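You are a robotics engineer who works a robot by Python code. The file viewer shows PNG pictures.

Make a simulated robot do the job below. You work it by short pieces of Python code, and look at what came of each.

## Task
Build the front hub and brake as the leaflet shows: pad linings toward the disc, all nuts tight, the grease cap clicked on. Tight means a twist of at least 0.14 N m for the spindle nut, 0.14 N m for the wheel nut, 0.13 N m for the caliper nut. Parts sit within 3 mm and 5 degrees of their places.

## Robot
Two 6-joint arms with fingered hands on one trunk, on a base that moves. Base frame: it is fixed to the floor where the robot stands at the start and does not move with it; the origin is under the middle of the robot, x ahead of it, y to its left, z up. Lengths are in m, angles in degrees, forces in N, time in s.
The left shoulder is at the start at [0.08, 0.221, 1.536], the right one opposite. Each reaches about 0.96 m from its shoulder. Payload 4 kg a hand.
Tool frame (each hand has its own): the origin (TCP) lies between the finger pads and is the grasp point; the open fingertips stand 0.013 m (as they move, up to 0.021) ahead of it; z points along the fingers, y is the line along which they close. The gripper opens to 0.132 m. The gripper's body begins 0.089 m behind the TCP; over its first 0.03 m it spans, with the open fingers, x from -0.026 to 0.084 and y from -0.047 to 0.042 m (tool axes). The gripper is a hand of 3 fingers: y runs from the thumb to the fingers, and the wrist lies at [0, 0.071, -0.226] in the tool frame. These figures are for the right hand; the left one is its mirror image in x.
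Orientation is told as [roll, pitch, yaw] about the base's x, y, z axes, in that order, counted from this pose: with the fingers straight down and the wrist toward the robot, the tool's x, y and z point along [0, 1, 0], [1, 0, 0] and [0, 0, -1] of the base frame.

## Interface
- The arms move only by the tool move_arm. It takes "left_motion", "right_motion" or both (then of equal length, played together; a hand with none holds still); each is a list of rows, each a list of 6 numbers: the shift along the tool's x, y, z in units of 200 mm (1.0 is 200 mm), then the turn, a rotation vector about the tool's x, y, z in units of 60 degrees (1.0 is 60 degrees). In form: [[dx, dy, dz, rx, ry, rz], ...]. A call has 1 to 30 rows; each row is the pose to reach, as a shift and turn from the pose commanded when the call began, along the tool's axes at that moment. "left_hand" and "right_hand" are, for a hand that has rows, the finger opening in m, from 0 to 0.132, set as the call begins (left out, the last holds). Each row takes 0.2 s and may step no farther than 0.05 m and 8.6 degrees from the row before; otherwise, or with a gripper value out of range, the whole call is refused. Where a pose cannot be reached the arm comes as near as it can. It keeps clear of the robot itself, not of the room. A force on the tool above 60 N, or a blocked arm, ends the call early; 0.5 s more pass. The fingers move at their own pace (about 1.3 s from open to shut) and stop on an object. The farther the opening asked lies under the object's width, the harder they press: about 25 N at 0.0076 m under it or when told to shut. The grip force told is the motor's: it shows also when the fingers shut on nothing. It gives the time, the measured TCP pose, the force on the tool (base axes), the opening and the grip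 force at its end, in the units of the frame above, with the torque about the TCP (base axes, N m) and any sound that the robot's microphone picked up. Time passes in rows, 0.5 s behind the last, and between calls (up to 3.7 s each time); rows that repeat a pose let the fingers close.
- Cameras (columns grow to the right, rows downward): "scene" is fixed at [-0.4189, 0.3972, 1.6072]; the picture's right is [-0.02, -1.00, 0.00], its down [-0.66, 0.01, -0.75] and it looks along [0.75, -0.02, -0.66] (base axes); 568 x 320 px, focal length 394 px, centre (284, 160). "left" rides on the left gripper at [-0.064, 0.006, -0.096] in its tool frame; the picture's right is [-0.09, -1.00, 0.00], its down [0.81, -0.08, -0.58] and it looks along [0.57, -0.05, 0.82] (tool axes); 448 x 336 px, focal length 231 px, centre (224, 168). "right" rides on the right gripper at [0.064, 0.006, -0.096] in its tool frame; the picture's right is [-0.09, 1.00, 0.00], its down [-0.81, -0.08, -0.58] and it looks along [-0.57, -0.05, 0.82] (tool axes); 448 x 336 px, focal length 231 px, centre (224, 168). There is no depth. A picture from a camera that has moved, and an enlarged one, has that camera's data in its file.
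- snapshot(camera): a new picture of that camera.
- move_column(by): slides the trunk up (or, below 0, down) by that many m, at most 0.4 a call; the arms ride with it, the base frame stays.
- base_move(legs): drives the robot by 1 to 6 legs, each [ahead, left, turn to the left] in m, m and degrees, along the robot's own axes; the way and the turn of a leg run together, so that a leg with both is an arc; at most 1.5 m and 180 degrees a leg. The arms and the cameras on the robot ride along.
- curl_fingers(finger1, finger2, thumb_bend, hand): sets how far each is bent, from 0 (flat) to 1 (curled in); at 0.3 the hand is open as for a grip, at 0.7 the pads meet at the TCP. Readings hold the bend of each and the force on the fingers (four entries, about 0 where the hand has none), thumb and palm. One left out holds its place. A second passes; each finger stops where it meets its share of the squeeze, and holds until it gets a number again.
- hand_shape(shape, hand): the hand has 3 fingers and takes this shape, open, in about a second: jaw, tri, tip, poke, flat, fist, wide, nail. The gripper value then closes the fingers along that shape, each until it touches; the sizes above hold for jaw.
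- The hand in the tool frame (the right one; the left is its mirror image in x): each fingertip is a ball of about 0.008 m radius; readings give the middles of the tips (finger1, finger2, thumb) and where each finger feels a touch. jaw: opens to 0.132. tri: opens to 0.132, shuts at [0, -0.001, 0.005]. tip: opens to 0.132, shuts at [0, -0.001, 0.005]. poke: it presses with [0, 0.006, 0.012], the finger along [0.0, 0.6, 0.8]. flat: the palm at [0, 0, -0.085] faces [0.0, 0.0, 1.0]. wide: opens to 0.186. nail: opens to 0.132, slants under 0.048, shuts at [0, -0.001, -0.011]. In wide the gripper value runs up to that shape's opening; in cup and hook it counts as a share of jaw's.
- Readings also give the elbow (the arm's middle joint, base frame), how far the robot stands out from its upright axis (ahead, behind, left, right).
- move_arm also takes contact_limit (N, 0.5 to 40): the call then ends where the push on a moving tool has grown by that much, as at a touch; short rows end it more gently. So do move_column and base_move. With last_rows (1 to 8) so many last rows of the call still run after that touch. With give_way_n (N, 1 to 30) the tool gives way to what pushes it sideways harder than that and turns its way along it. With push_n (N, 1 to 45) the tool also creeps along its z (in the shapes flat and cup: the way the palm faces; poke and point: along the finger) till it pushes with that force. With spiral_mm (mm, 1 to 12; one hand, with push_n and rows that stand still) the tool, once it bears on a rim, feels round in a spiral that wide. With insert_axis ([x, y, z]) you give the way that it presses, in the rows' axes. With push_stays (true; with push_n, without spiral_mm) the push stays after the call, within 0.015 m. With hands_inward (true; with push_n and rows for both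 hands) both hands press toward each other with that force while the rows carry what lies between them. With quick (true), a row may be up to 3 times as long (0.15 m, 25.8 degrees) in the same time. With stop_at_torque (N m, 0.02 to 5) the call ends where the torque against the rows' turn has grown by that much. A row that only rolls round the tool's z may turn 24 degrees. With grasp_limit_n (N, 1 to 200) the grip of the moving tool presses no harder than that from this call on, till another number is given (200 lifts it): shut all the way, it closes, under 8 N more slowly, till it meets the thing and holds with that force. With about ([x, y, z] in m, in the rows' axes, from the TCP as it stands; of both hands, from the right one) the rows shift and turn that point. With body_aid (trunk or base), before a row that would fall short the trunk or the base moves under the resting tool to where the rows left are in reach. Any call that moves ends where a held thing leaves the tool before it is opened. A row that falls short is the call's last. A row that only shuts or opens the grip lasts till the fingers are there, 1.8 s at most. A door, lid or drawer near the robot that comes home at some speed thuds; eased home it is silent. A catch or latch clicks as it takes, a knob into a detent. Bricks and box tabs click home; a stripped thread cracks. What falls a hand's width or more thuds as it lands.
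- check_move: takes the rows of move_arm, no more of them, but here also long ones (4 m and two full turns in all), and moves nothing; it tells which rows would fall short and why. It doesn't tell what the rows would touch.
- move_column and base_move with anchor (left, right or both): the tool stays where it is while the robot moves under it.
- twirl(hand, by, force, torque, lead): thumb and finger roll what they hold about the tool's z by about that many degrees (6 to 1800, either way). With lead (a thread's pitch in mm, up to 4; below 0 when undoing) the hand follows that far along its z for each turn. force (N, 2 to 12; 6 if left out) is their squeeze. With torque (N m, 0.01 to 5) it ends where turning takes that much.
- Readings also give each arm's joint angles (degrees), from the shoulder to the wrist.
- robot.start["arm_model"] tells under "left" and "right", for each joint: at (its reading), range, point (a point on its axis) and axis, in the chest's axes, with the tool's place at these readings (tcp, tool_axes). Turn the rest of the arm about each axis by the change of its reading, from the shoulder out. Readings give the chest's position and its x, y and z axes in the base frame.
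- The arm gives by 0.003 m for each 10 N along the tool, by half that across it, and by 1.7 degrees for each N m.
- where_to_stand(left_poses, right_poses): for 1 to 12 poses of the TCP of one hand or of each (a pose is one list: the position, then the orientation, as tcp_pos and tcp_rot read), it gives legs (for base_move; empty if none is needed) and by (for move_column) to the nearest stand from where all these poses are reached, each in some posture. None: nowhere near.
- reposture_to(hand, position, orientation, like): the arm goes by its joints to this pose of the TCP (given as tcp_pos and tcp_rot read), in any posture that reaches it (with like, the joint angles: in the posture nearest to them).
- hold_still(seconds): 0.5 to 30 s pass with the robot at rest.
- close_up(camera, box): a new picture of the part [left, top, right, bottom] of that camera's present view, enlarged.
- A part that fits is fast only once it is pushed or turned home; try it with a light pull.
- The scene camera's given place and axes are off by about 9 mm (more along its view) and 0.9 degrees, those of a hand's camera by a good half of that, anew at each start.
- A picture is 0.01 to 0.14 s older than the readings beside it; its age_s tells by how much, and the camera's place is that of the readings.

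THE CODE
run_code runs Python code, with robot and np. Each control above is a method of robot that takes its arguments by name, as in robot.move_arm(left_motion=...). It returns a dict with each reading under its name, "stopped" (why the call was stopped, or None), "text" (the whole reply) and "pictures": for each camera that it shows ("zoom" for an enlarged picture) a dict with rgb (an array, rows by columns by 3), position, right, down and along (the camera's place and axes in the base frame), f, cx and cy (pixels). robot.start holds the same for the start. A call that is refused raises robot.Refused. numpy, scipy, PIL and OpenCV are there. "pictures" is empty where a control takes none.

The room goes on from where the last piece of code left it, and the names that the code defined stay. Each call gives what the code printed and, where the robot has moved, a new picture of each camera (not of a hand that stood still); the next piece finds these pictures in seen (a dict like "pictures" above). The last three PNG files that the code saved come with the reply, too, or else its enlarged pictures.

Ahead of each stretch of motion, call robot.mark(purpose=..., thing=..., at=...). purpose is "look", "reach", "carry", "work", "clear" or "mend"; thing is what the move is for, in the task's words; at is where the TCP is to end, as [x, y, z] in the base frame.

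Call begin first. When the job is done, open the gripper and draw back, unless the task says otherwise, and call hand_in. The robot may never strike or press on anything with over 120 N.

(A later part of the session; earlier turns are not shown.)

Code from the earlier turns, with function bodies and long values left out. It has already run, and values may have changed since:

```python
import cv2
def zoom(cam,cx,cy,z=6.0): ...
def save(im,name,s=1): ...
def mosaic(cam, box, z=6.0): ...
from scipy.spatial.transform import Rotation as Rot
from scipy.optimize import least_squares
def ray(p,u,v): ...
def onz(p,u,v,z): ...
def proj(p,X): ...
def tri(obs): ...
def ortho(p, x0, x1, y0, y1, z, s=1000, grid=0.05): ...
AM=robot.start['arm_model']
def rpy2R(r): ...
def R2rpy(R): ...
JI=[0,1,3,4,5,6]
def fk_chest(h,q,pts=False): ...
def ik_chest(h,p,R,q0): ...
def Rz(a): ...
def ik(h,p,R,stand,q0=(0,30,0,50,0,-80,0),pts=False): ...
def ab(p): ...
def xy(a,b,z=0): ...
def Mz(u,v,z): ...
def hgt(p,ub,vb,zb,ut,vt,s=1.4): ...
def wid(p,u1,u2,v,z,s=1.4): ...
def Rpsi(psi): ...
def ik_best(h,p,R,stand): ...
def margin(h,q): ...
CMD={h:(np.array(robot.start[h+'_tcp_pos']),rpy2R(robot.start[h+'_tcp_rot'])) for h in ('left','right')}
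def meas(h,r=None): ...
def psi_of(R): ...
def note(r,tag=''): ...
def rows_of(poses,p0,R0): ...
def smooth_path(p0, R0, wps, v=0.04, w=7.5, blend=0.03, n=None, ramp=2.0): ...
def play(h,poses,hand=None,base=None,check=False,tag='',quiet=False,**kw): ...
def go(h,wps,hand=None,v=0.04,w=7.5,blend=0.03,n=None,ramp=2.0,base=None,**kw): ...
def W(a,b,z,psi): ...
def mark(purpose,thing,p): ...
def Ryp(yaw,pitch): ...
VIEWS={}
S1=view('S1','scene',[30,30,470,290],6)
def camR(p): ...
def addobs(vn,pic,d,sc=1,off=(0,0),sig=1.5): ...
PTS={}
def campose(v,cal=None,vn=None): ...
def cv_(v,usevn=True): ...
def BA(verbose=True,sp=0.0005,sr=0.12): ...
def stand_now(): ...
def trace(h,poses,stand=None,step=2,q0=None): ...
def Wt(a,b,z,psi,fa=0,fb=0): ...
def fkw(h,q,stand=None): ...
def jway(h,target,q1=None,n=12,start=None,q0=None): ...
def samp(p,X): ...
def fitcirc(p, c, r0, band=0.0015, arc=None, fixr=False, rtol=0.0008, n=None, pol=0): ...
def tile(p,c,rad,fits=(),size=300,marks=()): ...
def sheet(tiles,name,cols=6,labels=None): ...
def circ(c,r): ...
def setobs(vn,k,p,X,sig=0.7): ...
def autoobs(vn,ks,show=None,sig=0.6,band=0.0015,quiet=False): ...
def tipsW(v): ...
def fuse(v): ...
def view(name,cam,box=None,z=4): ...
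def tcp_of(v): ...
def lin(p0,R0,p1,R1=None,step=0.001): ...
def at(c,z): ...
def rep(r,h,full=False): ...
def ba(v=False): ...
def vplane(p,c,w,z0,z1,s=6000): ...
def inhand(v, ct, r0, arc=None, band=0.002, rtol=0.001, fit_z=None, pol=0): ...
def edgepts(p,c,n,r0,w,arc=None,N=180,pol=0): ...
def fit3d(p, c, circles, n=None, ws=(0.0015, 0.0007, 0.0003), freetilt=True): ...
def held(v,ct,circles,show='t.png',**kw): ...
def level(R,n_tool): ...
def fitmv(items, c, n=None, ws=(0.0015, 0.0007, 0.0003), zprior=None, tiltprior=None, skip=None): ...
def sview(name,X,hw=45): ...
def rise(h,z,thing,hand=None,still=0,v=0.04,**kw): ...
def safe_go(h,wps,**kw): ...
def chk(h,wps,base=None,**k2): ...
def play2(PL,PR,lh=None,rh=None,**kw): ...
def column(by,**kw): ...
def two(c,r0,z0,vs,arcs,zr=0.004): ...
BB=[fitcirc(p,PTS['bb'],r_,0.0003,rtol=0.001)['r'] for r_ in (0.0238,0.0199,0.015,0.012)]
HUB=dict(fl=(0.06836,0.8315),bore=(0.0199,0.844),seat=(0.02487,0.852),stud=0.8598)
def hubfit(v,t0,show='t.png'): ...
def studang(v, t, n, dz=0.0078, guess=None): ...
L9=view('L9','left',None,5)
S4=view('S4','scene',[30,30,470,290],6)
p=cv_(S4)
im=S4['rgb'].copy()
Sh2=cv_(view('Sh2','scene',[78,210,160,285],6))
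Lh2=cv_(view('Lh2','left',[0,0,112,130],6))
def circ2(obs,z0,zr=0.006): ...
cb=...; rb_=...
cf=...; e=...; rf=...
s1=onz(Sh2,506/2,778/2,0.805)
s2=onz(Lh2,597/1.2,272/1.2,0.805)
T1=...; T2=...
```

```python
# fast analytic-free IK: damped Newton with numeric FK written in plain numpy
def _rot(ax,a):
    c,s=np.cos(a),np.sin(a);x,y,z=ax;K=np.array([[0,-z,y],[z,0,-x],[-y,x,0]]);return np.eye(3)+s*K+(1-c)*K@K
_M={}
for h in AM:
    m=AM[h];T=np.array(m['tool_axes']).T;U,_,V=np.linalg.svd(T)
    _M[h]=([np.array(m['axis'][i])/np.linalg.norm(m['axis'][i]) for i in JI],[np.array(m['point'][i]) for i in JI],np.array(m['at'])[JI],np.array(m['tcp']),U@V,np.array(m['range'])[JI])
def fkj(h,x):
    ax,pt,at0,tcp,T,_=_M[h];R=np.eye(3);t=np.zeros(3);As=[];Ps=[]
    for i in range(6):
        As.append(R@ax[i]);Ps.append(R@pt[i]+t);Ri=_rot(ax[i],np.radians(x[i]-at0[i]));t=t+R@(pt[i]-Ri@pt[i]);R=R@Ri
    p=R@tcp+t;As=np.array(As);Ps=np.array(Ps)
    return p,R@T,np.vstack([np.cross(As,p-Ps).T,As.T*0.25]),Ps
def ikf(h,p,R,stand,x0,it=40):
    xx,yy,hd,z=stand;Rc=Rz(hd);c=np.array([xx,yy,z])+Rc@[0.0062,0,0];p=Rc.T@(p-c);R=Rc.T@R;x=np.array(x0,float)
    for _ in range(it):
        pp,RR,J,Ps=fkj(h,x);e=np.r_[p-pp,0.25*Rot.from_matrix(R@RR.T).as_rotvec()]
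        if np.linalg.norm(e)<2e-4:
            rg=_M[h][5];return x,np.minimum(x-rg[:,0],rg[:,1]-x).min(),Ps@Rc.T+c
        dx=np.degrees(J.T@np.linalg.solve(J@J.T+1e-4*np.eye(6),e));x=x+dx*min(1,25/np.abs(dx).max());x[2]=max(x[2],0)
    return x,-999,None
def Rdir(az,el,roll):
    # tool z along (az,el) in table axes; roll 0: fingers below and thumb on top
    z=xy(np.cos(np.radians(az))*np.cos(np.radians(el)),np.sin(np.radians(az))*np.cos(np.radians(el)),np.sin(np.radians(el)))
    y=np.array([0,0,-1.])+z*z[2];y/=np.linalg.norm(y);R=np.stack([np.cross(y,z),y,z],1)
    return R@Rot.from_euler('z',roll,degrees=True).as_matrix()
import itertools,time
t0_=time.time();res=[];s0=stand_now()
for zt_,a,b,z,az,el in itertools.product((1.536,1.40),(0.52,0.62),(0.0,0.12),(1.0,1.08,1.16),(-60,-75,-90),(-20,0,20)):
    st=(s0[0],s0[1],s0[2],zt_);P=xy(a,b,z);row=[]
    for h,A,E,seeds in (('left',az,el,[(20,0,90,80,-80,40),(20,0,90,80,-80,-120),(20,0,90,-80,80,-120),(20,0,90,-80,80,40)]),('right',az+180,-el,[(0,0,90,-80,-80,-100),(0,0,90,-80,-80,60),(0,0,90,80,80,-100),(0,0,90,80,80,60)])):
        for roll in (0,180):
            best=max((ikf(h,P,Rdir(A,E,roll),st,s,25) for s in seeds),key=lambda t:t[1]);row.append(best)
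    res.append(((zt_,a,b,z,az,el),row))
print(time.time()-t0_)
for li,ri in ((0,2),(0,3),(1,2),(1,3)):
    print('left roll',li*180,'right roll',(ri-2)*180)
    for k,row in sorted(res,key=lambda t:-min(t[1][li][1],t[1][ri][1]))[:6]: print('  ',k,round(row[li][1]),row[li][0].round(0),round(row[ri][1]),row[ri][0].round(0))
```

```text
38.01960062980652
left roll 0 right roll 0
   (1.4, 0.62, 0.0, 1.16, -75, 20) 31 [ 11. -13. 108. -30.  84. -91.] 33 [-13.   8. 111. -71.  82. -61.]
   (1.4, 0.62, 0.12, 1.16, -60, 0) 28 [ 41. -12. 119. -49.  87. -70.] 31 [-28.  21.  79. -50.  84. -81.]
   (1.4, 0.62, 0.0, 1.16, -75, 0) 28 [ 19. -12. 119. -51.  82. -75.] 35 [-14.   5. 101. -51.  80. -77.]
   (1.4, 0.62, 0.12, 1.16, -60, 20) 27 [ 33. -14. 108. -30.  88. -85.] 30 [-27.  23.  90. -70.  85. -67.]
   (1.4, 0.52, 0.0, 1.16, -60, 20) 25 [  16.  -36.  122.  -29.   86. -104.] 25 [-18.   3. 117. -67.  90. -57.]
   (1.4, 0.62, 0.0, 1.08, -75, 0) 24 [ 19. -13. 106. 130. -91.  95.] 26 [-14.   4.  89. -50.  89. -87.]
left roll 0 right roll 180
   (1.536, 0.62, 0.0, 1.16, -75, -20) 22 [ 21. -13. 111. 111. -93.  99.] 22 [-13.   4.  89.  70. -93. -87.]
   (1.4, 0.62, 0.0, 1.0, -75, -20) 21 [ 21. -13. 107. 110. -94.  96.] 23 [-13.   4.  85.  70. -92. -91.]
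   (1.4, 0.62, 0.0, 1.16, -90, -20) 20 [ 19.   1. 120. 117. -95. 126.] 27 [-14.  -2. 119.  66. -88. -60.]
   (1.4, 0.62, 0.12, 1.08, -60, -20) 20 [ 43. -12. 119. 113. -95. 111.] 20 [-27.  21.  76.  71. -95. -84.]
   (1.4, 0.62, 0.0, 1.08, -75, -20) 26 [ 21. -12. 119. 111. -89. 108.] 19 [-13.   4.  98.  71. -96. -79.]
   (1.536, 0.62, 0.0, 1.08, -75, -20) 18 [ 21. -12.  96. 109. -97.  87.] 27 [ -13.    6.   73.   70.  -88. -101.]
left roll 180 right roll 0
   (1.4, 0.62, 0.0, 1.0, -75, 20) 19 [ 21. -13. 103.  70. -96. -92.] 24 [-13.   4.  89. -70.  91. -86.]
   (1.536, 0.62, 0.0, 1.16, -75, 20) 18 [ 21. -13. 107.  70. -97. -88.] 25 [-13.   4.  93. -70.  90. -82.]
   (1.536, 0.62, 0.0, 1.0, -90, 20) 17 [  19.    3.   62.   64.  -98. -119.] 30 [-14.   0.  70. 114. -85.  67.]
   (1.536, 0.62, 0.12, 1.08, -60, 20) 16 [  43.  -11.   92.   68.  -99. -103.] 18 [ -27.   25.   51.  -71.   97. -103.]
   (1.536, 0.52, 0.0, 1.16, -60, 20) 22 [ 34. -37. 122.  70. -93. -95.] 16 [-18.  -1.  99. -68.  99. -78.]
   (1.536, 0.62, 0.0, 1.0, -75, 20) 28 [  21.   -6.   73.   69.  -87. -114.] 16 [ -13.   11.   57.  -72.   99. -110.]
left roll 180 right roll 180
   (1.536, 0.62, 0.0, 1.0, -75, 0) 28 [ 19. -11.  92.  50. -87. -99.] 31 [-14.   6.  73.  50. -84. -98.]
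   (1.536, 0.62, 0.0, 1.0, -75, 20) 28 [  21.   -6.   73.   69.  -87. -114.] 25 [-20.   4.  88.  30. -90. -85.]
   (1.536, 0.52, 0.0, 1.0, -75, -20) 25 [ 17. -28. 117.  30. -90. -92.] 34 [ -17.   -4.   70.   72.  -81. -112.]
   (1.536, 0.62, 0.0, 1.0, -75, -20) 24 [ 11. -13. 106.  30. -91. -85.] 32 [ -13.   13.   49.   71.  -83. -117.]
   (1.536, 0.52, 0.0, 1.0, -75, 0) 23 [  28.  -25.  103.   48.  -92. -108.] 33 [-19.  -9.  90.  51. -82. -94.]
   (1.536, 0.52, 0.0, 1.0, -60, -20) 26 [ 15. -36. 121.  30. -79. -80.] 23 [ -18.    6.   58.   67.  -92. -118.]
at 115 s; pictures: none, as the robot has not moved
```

```python
HC2=xy(0.6383,0.4646,0.860)
Rv=view('Rv','right',[120,80,330,250],6)
bb_t,bb_n,f=held(Rv,(0,0.0015,0.0),[(BB[1],0,None),(BB[2],0,None)],show=None)
CMD['left']=meas('left');CMD['right']=meas('right')
s0=stand_now()
for z in (1.0,1.03,1.06):
  for az in (-70,-80):
    for el in (-10,-20,-30):
        P=xy(0.61,0.03,z);a=ikf('left',P,Rdir(az,el,0),s0,(20,-10,100,105,-95,90));b=ikf('right',P,Rdir(az+180,-el,180),s0,(-13,6,73,70,-88,-100))
        print(z,az,el,round(a[1]),a[0].round(0),round(b[1]),b[0].round(0))
wl=[W(0.72,0.46,0.98,137),W(0.6383,0.4646,0.905,121.5)];wr=[W(0.74,-0.44,0.92,118),W(0.735,-0.42,0.88,120),W(0.735,-0.42,0.835,120)]
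PR=smooth_path(*CMD['right'],wr,v=0.025,blend=0.01);PL=smooth_path(*CMD['left'],wl,n=len(PR))
trace('left',PL,step=5);trace('right',PR,step=5)
print(robot.check_move(left_motion=rows_of(PL,*CMD['left']),right_motion=rows_of(PR,*CMD['right']))['text'])
```

```text
in hand mm [-0.26  0.99  0.26] tilt deg [-0.14  0.24] inliers 0.87
1.0 -70 -10 6 [  27.   -7.   70.  115. -109.   69.] 32 [ -17.   12.   58.   61.  -83. -108.]
1.0 -70 -20 12 [  28.  -11.   81.  107. -103.   74.] 32 [ -17.   17.   43.   71.  -83. -119.]
1.0 -70 -30 17 [ 27. -13.  90.  98. -98.  79.] -999 [ -18.   33.    6.   82.  -83. -141.]
1.0 -80 -10 -1 [  26.   -1.   63.  112. -116.   72.] 40 [ -18.    5.   68.   63.  -75. -101.]
1.0 -80 -20 4 [  26.   -4.   75.  105. -111.   76.] 40 [ -18.    9.   55.   75.  -75. -112.]
1.0 -80 -30 8 [  25.   -7.   85.   97. -107.   80.] 35 [ -18.   16.   37.   87.  -77. -126.]
1.03 -70 -10 8 [  27.  -10.   78.  116. -107.   74.] 29 [ -17.   10.   67.   60.  -86. -102.]
1.03 -70 -20 13 [  28.  -12.   88.  108. -102.   79.] 30 [ -17.   13.   55.   70.  -85. -111.]
1.03 -70 -30 17 [ 27. -14.  97.  99. -98.  84.] 29 [ -18.   19.   38.   81.  -86. -123.]
1.03 -80 -10 1 [  26.   -4.   72.  114. -114.   78.] 37 [-18.   3.  75.  61. -78. -96.]
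1.03 -80 -20 6 [  26.   -6.   82.  107. -109.   82.] 38 [ -18.    6.   65.   73.  -77. -106.]
1.03 -80 -30 9 [  25.   -8.   92.   98. -106.   86.] 37 [ -18.   10.   51.   85.  -78. -117.]
1.06 -70 -10 11 [  27.  -12.   85.  118. -104.   79.] 26 [-17.   9.  74.  60. -89. -98.]
1.06 -70 -20 15 [  28.  -14.   95.  109. -100.   84.] 28 [ -17.   11.   64.   70.  -87. -105.]
1.06 -70 -30 18 [ 27. -15. 103. 100. -97.  89.] 27 [ -18.   15.   51.   80.  -88. -114.]
1.06 -80 -10 4 [  26.   -6.   80.  116. -111.   83.] 35 [-18.   2.  82.  61. -80. -91.]
1.06 -80 -20 7 [  26.   -8.   89.  108. -108.   87.] 36 [ -18.    4.   73.   72.  -79. -100.]
1.06 -80 -30 10 [  25.   -9.   97.  100. -105.   91.] 36 [ -18.    7.   61.   84.  -79. -110.]
1 [0.8622 0.426  1.0498] psi 163 [ 32.  38.   0.  59.  31. -72. 128.] m 43 
6 [0.7653 0.4492 1.0022] psi 145 [ 41.  29.   0.  67.  39. -86. 105.] m 29 
11 [0.6725 0.4627 0.9364] psi 128 [ 49.  24.   0.  65.  39. -96.  81.] m 19 
14 [0.6383 0.4646 0.905 ] psi 122 [ 52.  22.   0.  62.  37. -98.  71.] m 17 
1 [ 0.7804 -0.571   1.0395] psi 110 [  21.   21.    0.   86.  -29.  -79. -133.] m 36 
6 [ 0.756  -0.4918  0.9673] psi 115 [  14.   12.    0.   87.  -32.  -74. -127.] m 41 
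11 [ 0.7354 -0.4215  0.8809] psi 120 [   6.    7.    0.   79.  -35.  -65. -116.] m 50 
14 [ 0.735 -0.42   0.835] psi 120 [   5.    9.    0.   69.  -38.  -58. -110.] m 57 
every row is in reach
left fingertips at the last pose, as now bent (base frame): [[0.135, 0.79, 0.898], [0.127, 0.768, 0.898], [0.151, 0.774, 0.899]]
right fingertips at the last pose, as now bent (base frame): [[0.791, 0.196, 0.831], [0.797, 0.219, 0.831], [0.847, 0.192, 0.832]]
at 115 s; pictures: scene, 1299_zoom.png, 1300_zoom.png, 1301_zoom.png
```

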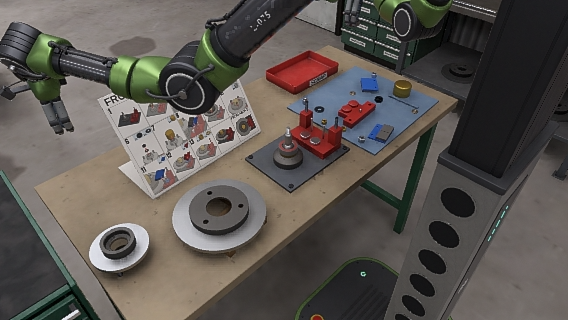

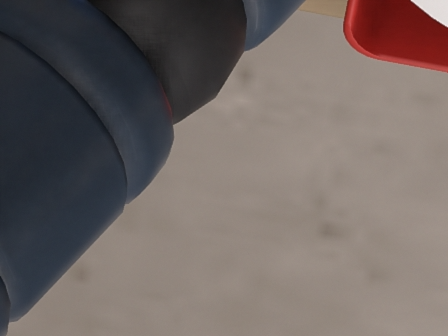

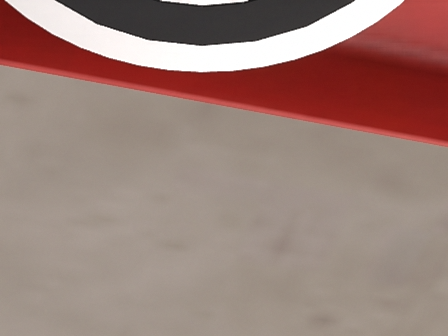

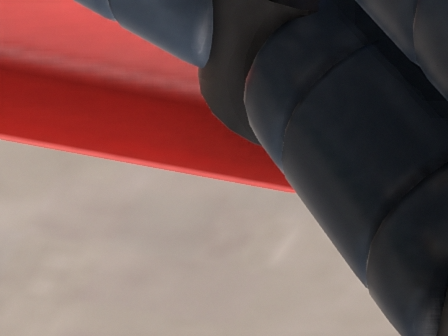

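```python
mark('mend','hub (take it by the barrel; the right hand sets the bearing down)',at(HC2,0.853))
r=note(robot.hand_shape(shape='jaw',hand='left'))
r=play2(PL,PR,lh=0.1)
L10=view('L10','left',None,4)
f=fit3d(cv_(L10),HC2,[(0.039,0,None),(0.06836,-0.0225,None)],ws=(0.003,0.0015,0.0005),freetilt=False);print(ab(f['c']),f['inl'])
save(tile(cv_(L10),f['c'],0.07,f['fits'],800),'t.png')
```

```text
t=120.0 left ab [0.6377 0.464  0.9033] psi 121.8 tilt [0.25 0.16] F [ 1.1 -0.9 -0.5] T [-0.014 -0.    -0.01 ] open 0.1004 grip 0.0
   tips [[-0.0121, 0.0579, 0.005], [0.0114, 0.0581, 0.0051], [0.0002, -0.0598, 0.0042]] ff [0.1, 0.0, 0.0, 0.0, 0.0, 0.0] q [51.9, 21.8, 0.0, 62.6, 37.8, -98.1, 70.6]
t=120.0 right ab [ 0.7317 -0.4182  0.8348] psi 120.1 tilt [0.16 0.32] F [-0.4  0.5 -1.3] T [-0.     0.014 -0.03 ] open 0.0394 grip 14.4
   tips [[0.0118, 0.0273, 0.0044], [-0.0114, 0.0281, 0.0054], [-0.0002, -0.0278, 0.0042]] ff [6.7, 6.1, 0.0, 0.1, 12.4, 0.0] q [5.5, 7.9, 0.0, 70.3, -37.6, -58.4, -110.9]
   >> right_touch: [[0.0104, 0.0214, 0.0049], [-0.0089, 0.0223, 0.0052], [-0.001, -0.0218, 0.004]]
[0.6388 0.4641 0.8599] 0.6542056074766355
at 120 s; pictures: scene, right, left, t.png
```

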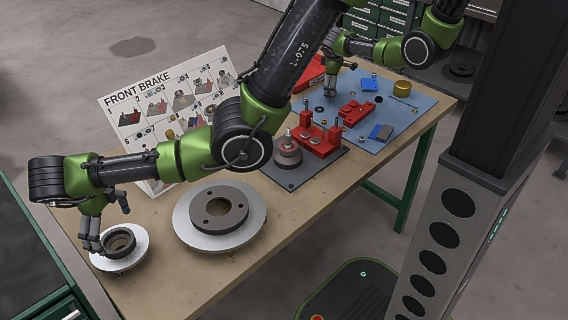

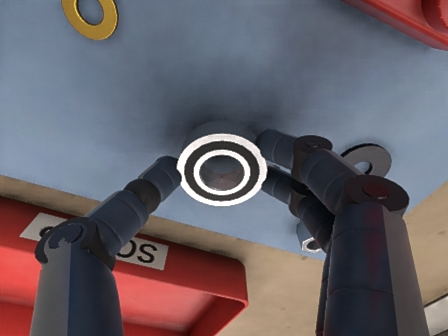

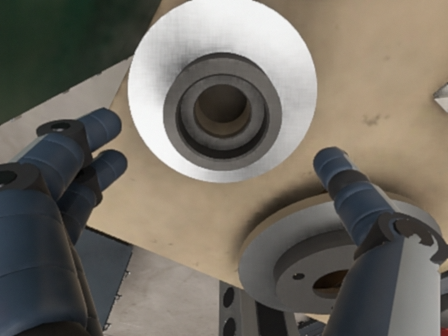

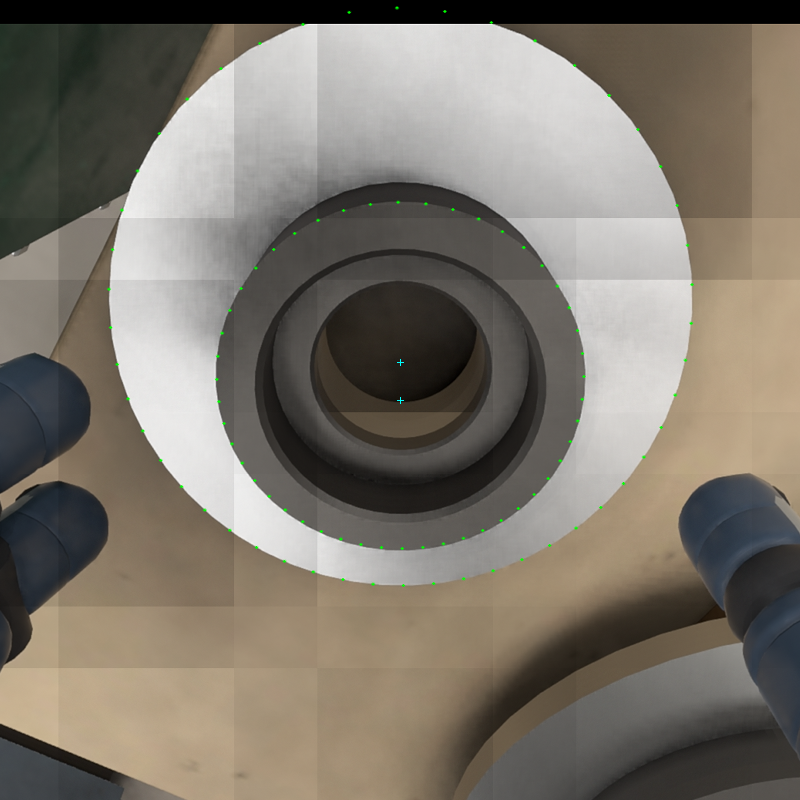

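```python
HC2=f['c'];CMD['left']=tcp_of(L10);CMD['right']=meas('right')
Rl=Rpsi(121.5);cl=HC2-Rl@[0,0.001,0];pr,Rr=CMD['right']
PL=smooth_path(*CMD['left'],[(at(cl,0.89),Rl),(at(cl,0.8538),Rl)],v=0.012,blend=0.005)
PR=smooth_path(pr,Rr,[(at(pr,0.8242),Rr)],n=len(PL))
r=play2(PL,PR)
r=play('right',[CMD['right']],hand=0.062)
r=play('left',[CMD['left']]*3,hand=0.0,grasp_limit_n=10)
L11=view('L11','left',None,4)
hb_t,hb_n,f=held(L11,(0,0.001,-0.006),[(0.039,0,None)],show=None)
p0,R0_=CMD['left']
r=play('left',lin(p0,R0_,p0+[0,0,0.006],step=0.001)+[(p0+[0,0,0.006],R0_)]*3)
L12=view('L12','left',None,4)
t_,n_,f=held(L12,hb_t+[0,0,0.002],[(0.039,0,None)],ws=(0.004,0.0015,0.0005))
```

```text
t=122.0 left ab [0.6391 0.4637 0.8521] psi 121.4 tilt [-0.07 -0.27] F [-1.  -0.2 -0.6] T [ 0.043 -0.013 -0.01 ] open 0.1004 grip 0.1
   tips [[-0.0121, 0.0579, 0.005], [0.0114, 0.0581, 0.0051], [0.0002, -0.0598, 0.0042]] ff [0.0, 0.1, 0.0, 0.0, 0.0, 0.0] q [51.6, 25.9, 0.0, 47.3, 37.2, -89.8, 64.0]
t=122.0 right ab [ 0.7313 -0.4203  0.8253] psi 120.1 tilt [0.16 0.32] F [-0.7  0.9 -0.5] T [ 0.049  0.037 -0.01 ] open 0.0394 grip 14.4
   tips [[0.0118, 0.0273, 0.0044], [-0.0114, 0.0281, 0.0054], [-0.0002, -0.0278, 0.0042]] ff [6.7, 6.0, 0.0, 0.0, 12.5, 0.0] q [5.5, 8.4, 0.0, 67.9, -38.3, -56.8, -109.5]
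   >> right_touch: [[0.0102, 0.0224, 0.0052], [-0.0089, 0.0215, 0.0045], [-0.0009, -0.0227, 0.004]]
t=123.3 right ab [ 0.7329 -0.4181  0.826 ] psi 120.1 tilt [0.16 0.32] F [0.6 0.1 0.4] T [0.006 0.036 0.01 ] open 0.0609 grip 0.2
   tips [[0.0116, 0.0373, 0.0051], [-0.0118, 0.0391, 0.0054], [0.0001, -0.038, 0.0039]] ff [0.1, 0.1, 0.0, 0.0, 0.0, 0.0] q [5.5, 8.5, 0.0, 68.0, -38.3, -56.9, -109.6]
t=125.5 left ab [0.6391 0.4641 0.8519] psi 121.4 tilt [-0.03 -0.14] F [-0.6  1.8  0. ] T [ 0.056  0.03  -0.03 ] open 0.0706 grip 10.6
   tips [[-0.0124, 0.0443, 0.0054], [0.0125, 0.0429, 0.0046], [-0.0002, -0.0453, 0.0037]] ff [5.9, 5.5, 0.0, 0.0, 9.5, 0.1] q [51.5, 26.0, 0.0, 47.3, 37.1, -89.7, 64.0]
   >> left_touch: [[-0.0116, 0.038, 0.0063], [0.0099, 0.0384, 0.0045], [-0.0011, -0.0383, 0.0041]]
in hand mm [-0.2   0.6  -7.99] tilt deg [ 0.28 -0.07] inliers 0.99
t=127.4 left ab [0.6373 0.4644 0.8562] psi 121.1 tilt [-0.07 -0.27] F [-1.2 -1.3 -7.9] T [-0.008  0.021 -0.04 ] open 0.0707 grip 10.2
   tips [[-0.0118, 0.0427, 0.0052], [0.0125, 0.0429, 0.0046], [-0.0002, -0.0453, 0.0037]] ff [4.9, 5.0, 0.0, 0.0, 10.0, 0.1] q [51.6, 25.5, 0.0, 48.7, 37.2, -90.6, 64.5]
   >> left_touch: [[-0.0092, 0.0376, 0.0048], [0.0099, 0.0379, 0.005], [-0.001, -0.0377, 0.0047]]
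in hand mm [-0.17  0.39 -4.55] tilt deg [ 0.34 -0.15] inliers 0.96
at 127 s; pictures: scene, right, left, t.png
```

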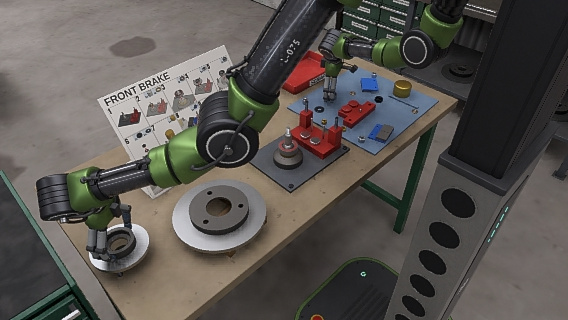

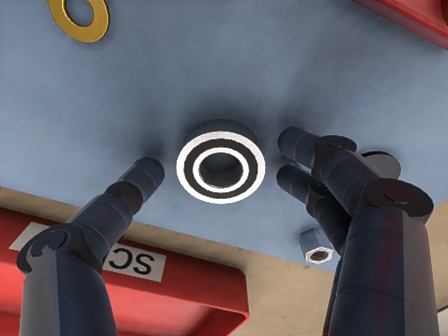

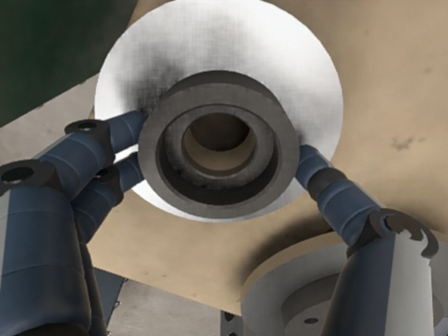

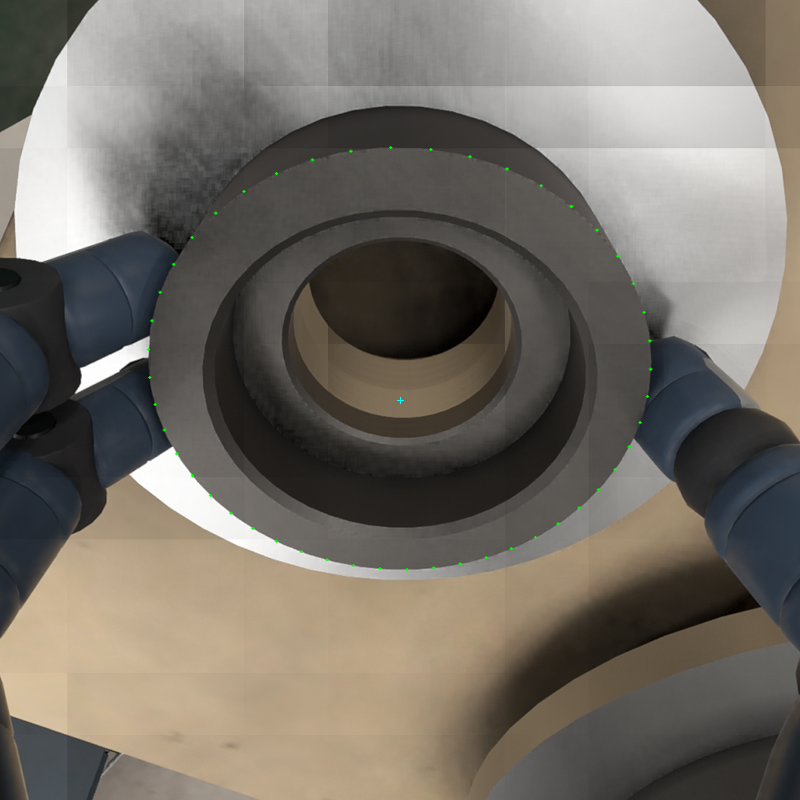

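```python
p0,R0_=CMD['left']
r=play('left',lin(p0,R0_,p0-[0,0,0.0062],step=0.002)+[(p0-[0,0,0.0062],R0_)],hand=0.0,grasp_limit_n=3,quiet=True)
r=play('left',[CMD['left']]*4,hand=0.0,grasp_limit_n=200)
L11=view('L11','left',None,4)
hb_t,hb_n,f=held(L11,(0,0.0005,-0.007),[(0.039,0,None)],show=None,ws=(0.004,0.0015,0.0005))
p0,R0_=CMD['left']
r=play('left',lin(p0,R0_,p0+[0,0,0.012],step=0.002)+[(p0+[0,0,0.012],R0_)]*3)
L12=view('L12','left',None,4)
t_,n_,f=held(L12,hb_t,[(0.039,0,None)],ws=(0.004,0.0015,0.0005))
```

```text
t=129.7 left ab [0.6398 0.4644 0.8536] psi 121.3 tilt [-0.22 -0.02] F [-0.4  1.5  3.2] T [ 0.076  0.052 -0.01 ] open 0.0691 grip 24.8
   tips [[-0.0116, 0.0437, 0.0052], [0.0118, 0.0443, 0.0049], [0.0012, -0.043, 0.0042]] ff [13.0, 13.4, 0.1, 0.1, 25.2, 0.0] q [51.4, 25.8, 0.0, 47.8, 37.1, -89.7, 64.3]
   >> left_touch: [[-0.0107, 0.0375, 0.0048], [0.0094, 0.0391, 0.0054], [0.0, -0.0371, 0.0041]]
in hand mm [ 0.38  1.37 -6.58] tilt deg [0.18 0.08] inliers 0.95
t=131.9 left ab [0.6408 0.4645 0.8658] psi 121.4 tilt [-0.2  -0.24] F [ -0.3   0.8 -12.7] T [ 0.001 -0.042 -0.04 ] open 0.0692 grip 25.3
   tips [[-0.0116, 0.0437, 0.0052], [0.0115, 0.0429, 0.0053], [0.0012, -0.043, 0.0042]] ff [12.5, 13.4, 0.1, 0.0, 25.5, 0.0] q [51.5, 24.5, 0.0, 52.1, 37.2, -92.3, 66.1]
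   >> left_touch: [[-0.0114, 0.0381, 0.0059], [0.0106, 0.0381, 0.0044], [-0.0002, -0.0375, 0.0033]]
in hand mm [ 0.41  1.2  -5.64] tilt deg [0.47 0.15] inliers 0.98
at 132 s; pictures: scene, left, t.png
```

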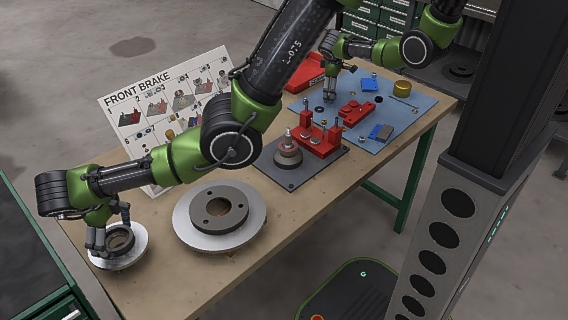

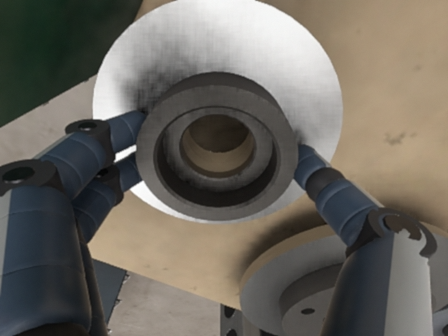

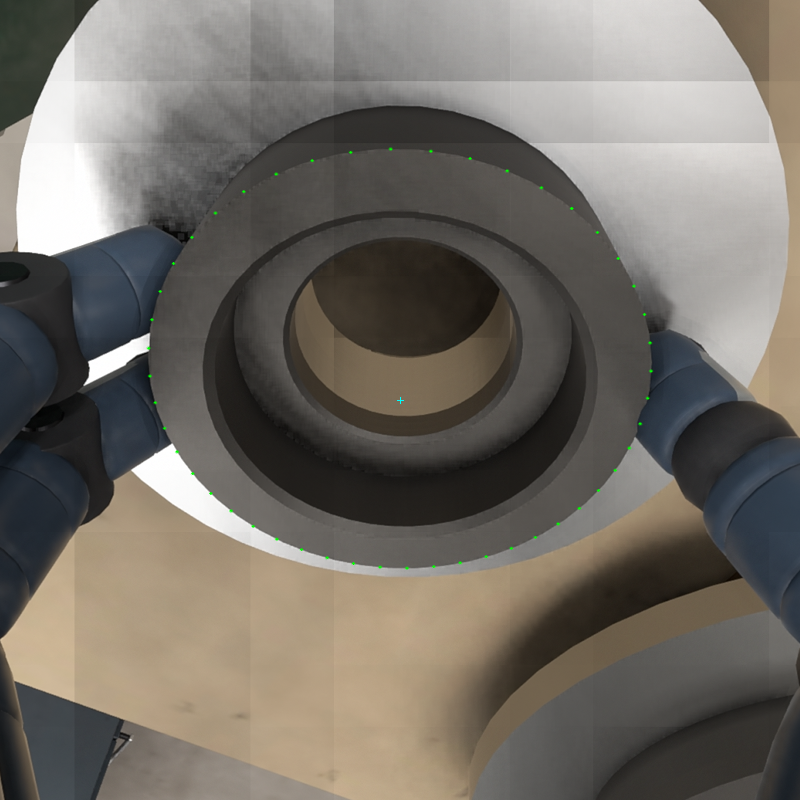

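```python
hb_t,hb_n=t_,n_
CMD['left']=meas('left');CMD['right']=meas('right')
AZ,EL=-64,-15;HP=xy(0.60,0.045,1.07)
wl=[(xy(0.638,0.455,0.90),Rdir(-58.5,-82,0)),(xy(0.63,0.40,0.955),Rdir(-58.5,-62,0)),(xy(0.615,0.24,1.01),Rdir(-60,-38,0)),(HP,Rdir(AZ,EL,0))]
PL=smooth_path(*CMD['left'],wl,v=0.022,w=4,blend=0.03,ramp=3)
ql=trace('left',PL,step=3);play('left',PL,check=True)
Rh=Rdir(AZ+180,-EL,180);zl=Rdir(AZ,EL,0)[:,2]
Pr=HP+zl*0.034
pr,Rr=CMD['right']
wr=[(at(pr,0.90),Rr),(xy(0.70,-0.22,1.02),Rdir(118,-45,180)),(Pr+zl*0.09+[0,0,0.01],Rdir(AZ+180,5,180)),(Pr+zl*0.07,Rh)]
PR=smooth_path(pr,Rr,wr,blend=0.02);trace('right',PR,step=3);play('right',PR,check=True)
```

```text
1 [0.6406 0.4637 0.8687] psi 121 [ 51.  25.   0.  51.  38. -92.  66.] m 23 
4 [0.6371 0.4482 0.9047] psi 121 [  54.   23.    0.   58.   46. -101.   68.] m 14 
7 [0.6324 0.4163 0.9387] psi 122 [  57.   20.    0.   63.   57. -109.   72.] m 6 
10 [0.627  0.3685 0.9658] psi 121 [  58.   15.    0.   70.   69. -113.   77.] m 2 
13 [0.6212 0.3063 0.9872] psi 121 [  56.    8.    0.   78.   79. -115.   82.] m 0 
16 [0.6155 0.2441 1.0084] psi 120 [  54.    1.    0.   84.   89. -114.   85.] m 1 
19 [0.6105 0.1813 1.0281] psi 119 [  50.   -5.    0.   89.   97. -111.   87.] m 4 
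22 [0.6056 0.1184 1.0474] psi 118 [  43.  -11.    0.   93.  105. -107.   86.] m 8 
25 [0.6011 0.059  1.0657] psi 116 [  34.  -16.    0.   95.  112. -101.   83.] m 14 
27 [0.6   0.045 1.07 ] psi 116 [  31.  -17.    0.   95.  114. -100.   82.] m 15 
27 rows: every row is in reach
left fingertips at the last pose, as now bent (base frame): [[0.401, 0.457, 1.024], [0.393, 0.434, 1.024], [0.417, 0.438, 1.108]]
1 [ 0.7323 -0.419   0.8348] psi 120 [   6.    9.    0.   69.  -38.  -58. -111.] m 57 
4 [ 0.7264 -0.3825  0.922 ] psi 120 [   4.    7.    0.   87.  -27.  -76. -122.] m 39 
7 [ 0.7104 -0.2838  0.9815] psi 119 [   2.   12.    0.   90.   -8.  -97. -122.] m 18 
10 [ 0.6925 -0.1952  1.0244] psi 118 [   0.   15.    0.   87.   12. -108. -115.] m 7 
13 [ 0.6713 -0.1249  1.0369] psi 118 [  -2.   16.    0.   77.   33. -106. -110.] m 9 
16 [ 0.6504 -0.0585  1.0465] psi -64 [  -6.   17.    0.   62.   54. -101. -110.] m 14 
18 [ 0.644  -0.0453  1.0431] psi -64 [  -7.   19.    0.   53.   60.  -99. -114.] m 16 
18 rows: every row is in reach
right fingertips at the last pose, as now bent (base frame): [[0.5, 0.397, 1.082], [0.508, 0.42, 1.083], [0.486, 0.416, 1.007]]
at 132 s; pictures: scene
```

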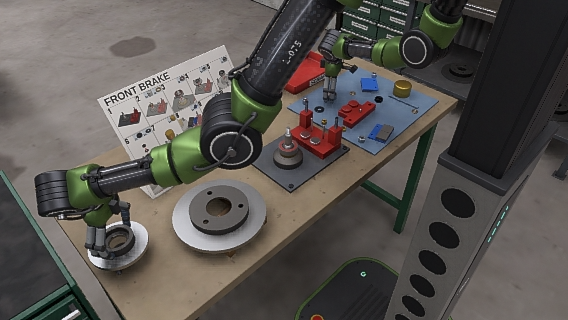

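```python
wl=[(xy(0.638,0.455,0.90),Rdir(-54,-83,0)),(xy(0.63,0.40,0.955),Rdir(-47,-64,0)),(xy(0.615,0.24,1.01),Rdir(-47,-40,0)),(HP,Rdir(AZ,EL,0))]
PL=smooth_path(*CMD['left'],wl,v=0.021,w=4,blend=0.03,ramp=3)
PR=smooth_path(pr,Rr,wr,blend=0.02,n=len(PL))
trace('left',PL,step=6)
t=robot.check_move(left_motion=rows_of(PL,*CMD['left']),right_motion=rows_of(PR,*CMD['right']))['text'];print(len(PL),t)
if 'every row' in t and len(PL)<=30:
    mark('mend','hub (turn it over, hand to hand)',HP)
    r=play2(PL,PR,rh=0.082)
    L13=view('L13','left',None,4);R17=view('R17','right',None,4)
    t_,n_,f=held(L13,hb_t,[(0.039,0,None)],ws=(0.004,0.0015,0.0005));save(R17,'r.png',0.7)
```

```text
1 [0.6406 0.4637 0.8685] psi 122 [ 51.  25.   0.  51.  38. -92.  67.] m 23 
7 [0.6326 0.4179 0.9371] psi 131 [  57.   16.    0.   71.   58. -102.   78.] m 13 
13 [0.6219 0.314  0.9846] psi 133 [  58.    2.    0.   86.   78. -104.   86.] m 11 
19 [0.6115 0.1949 1.0239] psi 130 [  52.  -10.    0.   95.   95. -104.   87.] m 11 
25 [0.6023 0.075  1.0608] psi 120 [  37.  -16.    0.   96.  110. -101.   84.] m 14 
28 [0.6   0.045 1.07 ] psi 116 [  31.  -17.    0.   95.  114. -100.   82.] m 15 
28 every row is in reach
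left fingertips at the last pose, as now bent (base frame): [[0.401, 0.457, 1.024], [0.393, 0.434, 1.024], [0.417, 0.438, 1.108]]
right fingertips at the last pose, as now bent (base frame): [[0.5, 0.397, 1.082], [0.508, 0.42, 1.083], [0.486, 0.416, 1.007]]
t=138.0 left ab [0.5978 0.0447 1.0679] psi 116.2 tilt [ 24.35 -49.49] F [  0.7  -0.6 -13.6] T [ 0.216  0.126 -0.02 ] open 0.0691 grip 24.8
   tips [[-0.0123, 0.0459, 0.0048], [0.0122, 0.045, 0.0052], [0.0, -0.0406, 0.0036]] ff [16.5, 16.4, 0.0, 0.0, 19.3, 0.1] q [32.6, -17.7, 0.0, 96.4, 113.0, -100.4, 82.1]
   >> left_touch: [[-0.0101, 0.0412, 0.0051], [0.0097, 0.0407, 0.0048], [-0.0015, -0.0348, 0.0033]]
t=138.0 right ab [ 0.6463 -0.0455  1.0449] psi -63.2 tilt [-24.05  49.82] F [-0.1 -0.2 -0.8] T [0.013 0.029 0.   ] open 0.0817 grip 0.0
   tips [[0.0122, 0.0493, 0.0048], [-0.0125, 0.0488, 0.0049], [-0.0005, -0.0493, 0.0037]] ff [0.0, 0.1, 0.0, 0.0, 0.1, 0.0] q [-7.5, 18.4, 0.0, 54.7, 60.5, -98.7, -113.2]
in hand mm [-1.25  3.46 -4.2 ] tilt deg [-4.78 -1.15] inliers 0.44
at 138 s; pictures: scene, right, left, t.png, r.png
```

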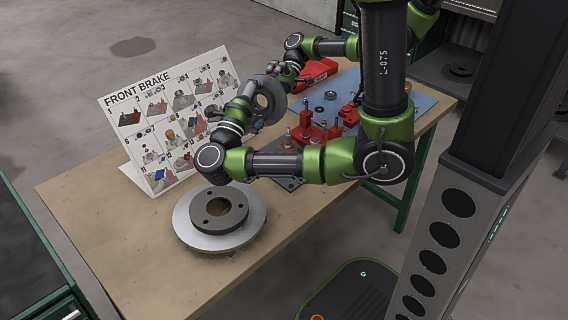

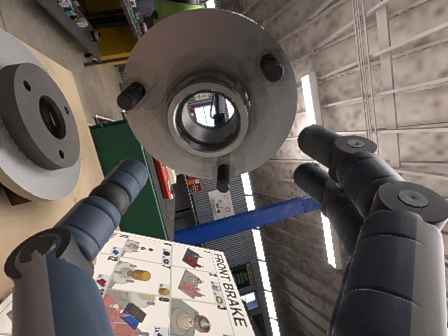

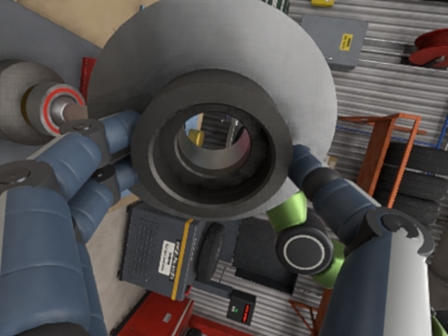

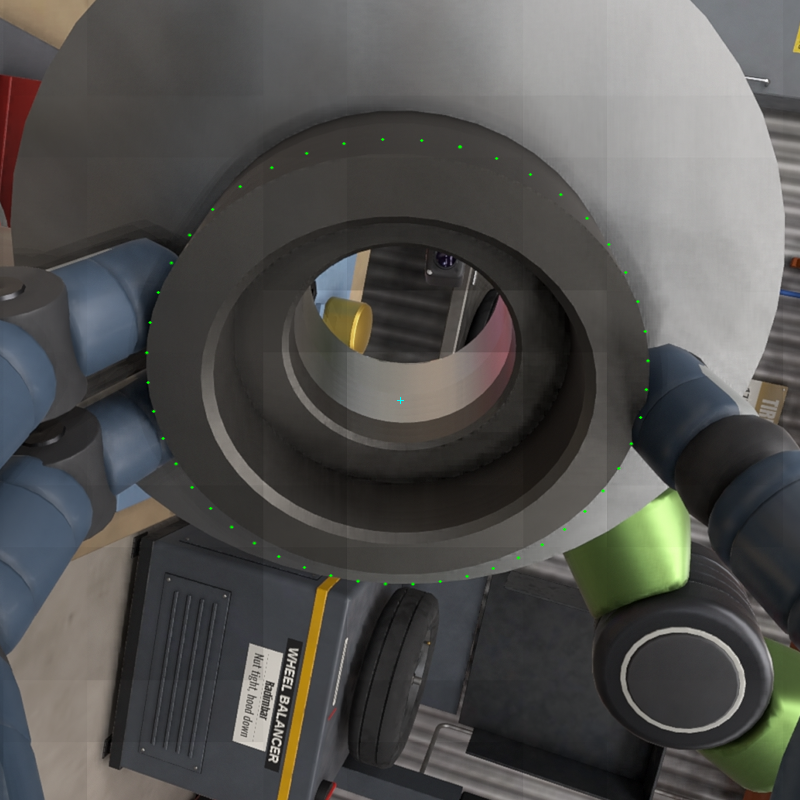

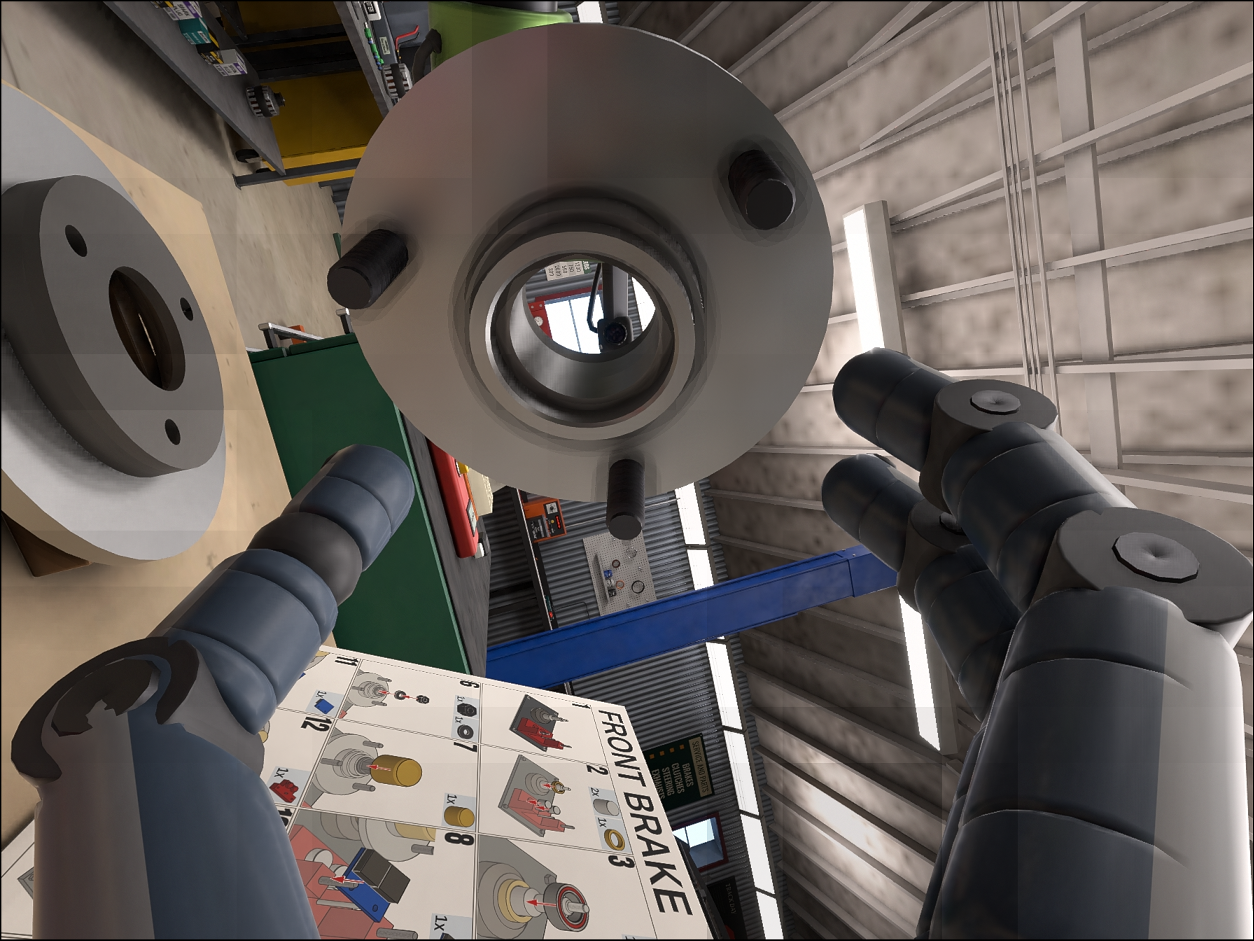

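```python
c=cv_(R17);pp,R=tcp_of(R17)
uv=np.array([(352,286),(770,203),(625,525)])/0.7
def studs_model(x): 
    Q=Rot.from_rotvec(x[3:6]).as_matrix();return np.array([pp+R@(x[:3]+Q@[0.056*np.cos(a),0.056*np.sin(a),0]) for a in np.radians([-67,53,173])])
s=least_squares(lambda x:np.r_[(proj(c,studs_model(x))-uv).ravel(),x[3:5]*20],[0,0,0.06,0,0,0]);print(s.x[:3]*1000,np.degrees(s.x[3:]),np.abs(s.fun).max())
t0=s.x[:3]+[0,0,0.0078]
t_,n_,f=held(R17,t0,[(HUB['seat'][0],0,None),(HUB['fl'][0],HUB['fl'][1]-HUB['seat'][1],None)],ws=(0.002,0.001,0.0004))
sa=studang(R17,t_,n_,guess=np.array([-67,53,173])+np.degrees(s.x[5]));print(sa)
pl,Rl=tcp_of(L13);print('from the left hand:',(R.T@(pl+Rl@[0.0005,0.0036,-0.0056+0.048]-pp))*1000,R.T@Rl[:,2]*57.3)
```

```text
[ 3.0239 -8.7522 51.291 ] [-0.3521  0.5586  1.5368] 0.19498913929540287
in hand mm [ 2.69 -9.18 58.13] tilt deg [-1.07 -1.57] inliers 0.81
[[-63.8442   0.0563   0.2833   0.7321]
 [ 54.2402   0.0564   0.3278   0.7595]
 [174.7396   0.0545   0.2778   0.7982]]
from the left hand: [ 4.1639 -7.5377 62.6518] [ -0.4107  -0.5777 -57.2956]
at 138 s; pictures: t.png
```

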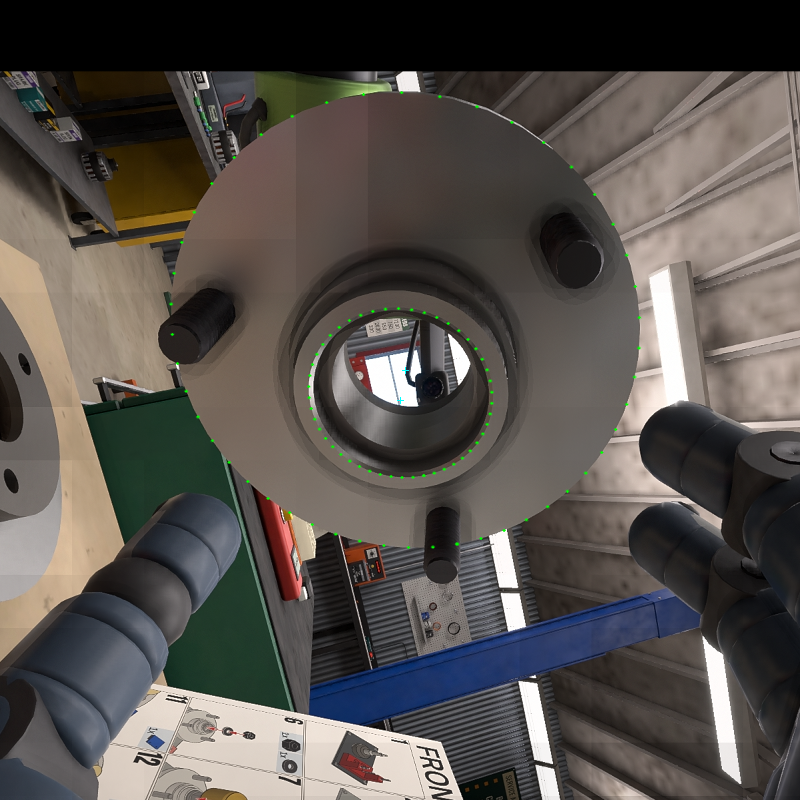

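```python
def hub_pose(v,uvs=None,t0=None,n0=None,show='t.png'):
    t_,n_,f=held(v,t0,[(HUB['seat'][0],0,'near'),(0.028,0,None),(HUB['fl'][0],HUB['fl'][1]-HUB['seat'][1],None)],ws=(0.002,0.001,0.0004),show=show);return t_,n_,f
t_=np.array([0.0028,-0.009,0.0586]);n_=np.array([-0.8,-1.0,-57.3]);n_/=np.linalg.norm(n_)
Cw=pp+R@t_;nw=R@n_
# wanted: hub normal in tool = (0,+0.9deg,-1): the thumb side a little deeper
def aim(R,nw,n_want,roll=0):
    a=R@n_want;Q=Rot.from_rotvec(np.cross(a,nw)).as_matrix()@R;return Q@Rot.from_euler('z',roll,degrees=True).as_matrix()
nwant=np.array([0,np.sin(np.radians(0.9)),-1]);nwant/=np.linalg.norm(nwant)
# flange plane: z grows with y when n_y>0, so it is farther under the fingers than under the thumb
Rg=aim(R,nw,nwant,0.8)
CMD['right']=(pp,R)
pg=Cw-Rg@[0,0.0005,0.0275]
r=safe_go('right',[(pg,Rg)],v=0.012,ramp=1.5,hand=0.076)
R18=view('R18','right',None,4)
t_,n_,f=hub_pose(R18,t0=(0,0.0005,0.0275));save(R18,'r.png',0.7)
```

```text
t=140.0 right ab [ 0.6287 -0.0178  1.0411] psi -61.5 tilt [-24.52  49.14] F [0.8 0.9 0.1] T [ 0.028  0.015 -0.02 ] open 0.0757 grip 0.0
   tips [[0.0127, 0.0455, 0.0049], [-0.0113, 0.0461, 0.0053], [-0.0004, -0.0464, 0.0041]] ff [0.1, 0.0, 0.0, 0.0, 0.0, 0.0] q [-11.4, 17.3, 0.0, 54.7, 62.8, -96.4, -112.3]
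in hand mm [-1.39  2.04 26.73] tilt deg [-0.14  0.41] inliers 0.79
at 140 s; pictures: scene, right, t.png, r.png
```

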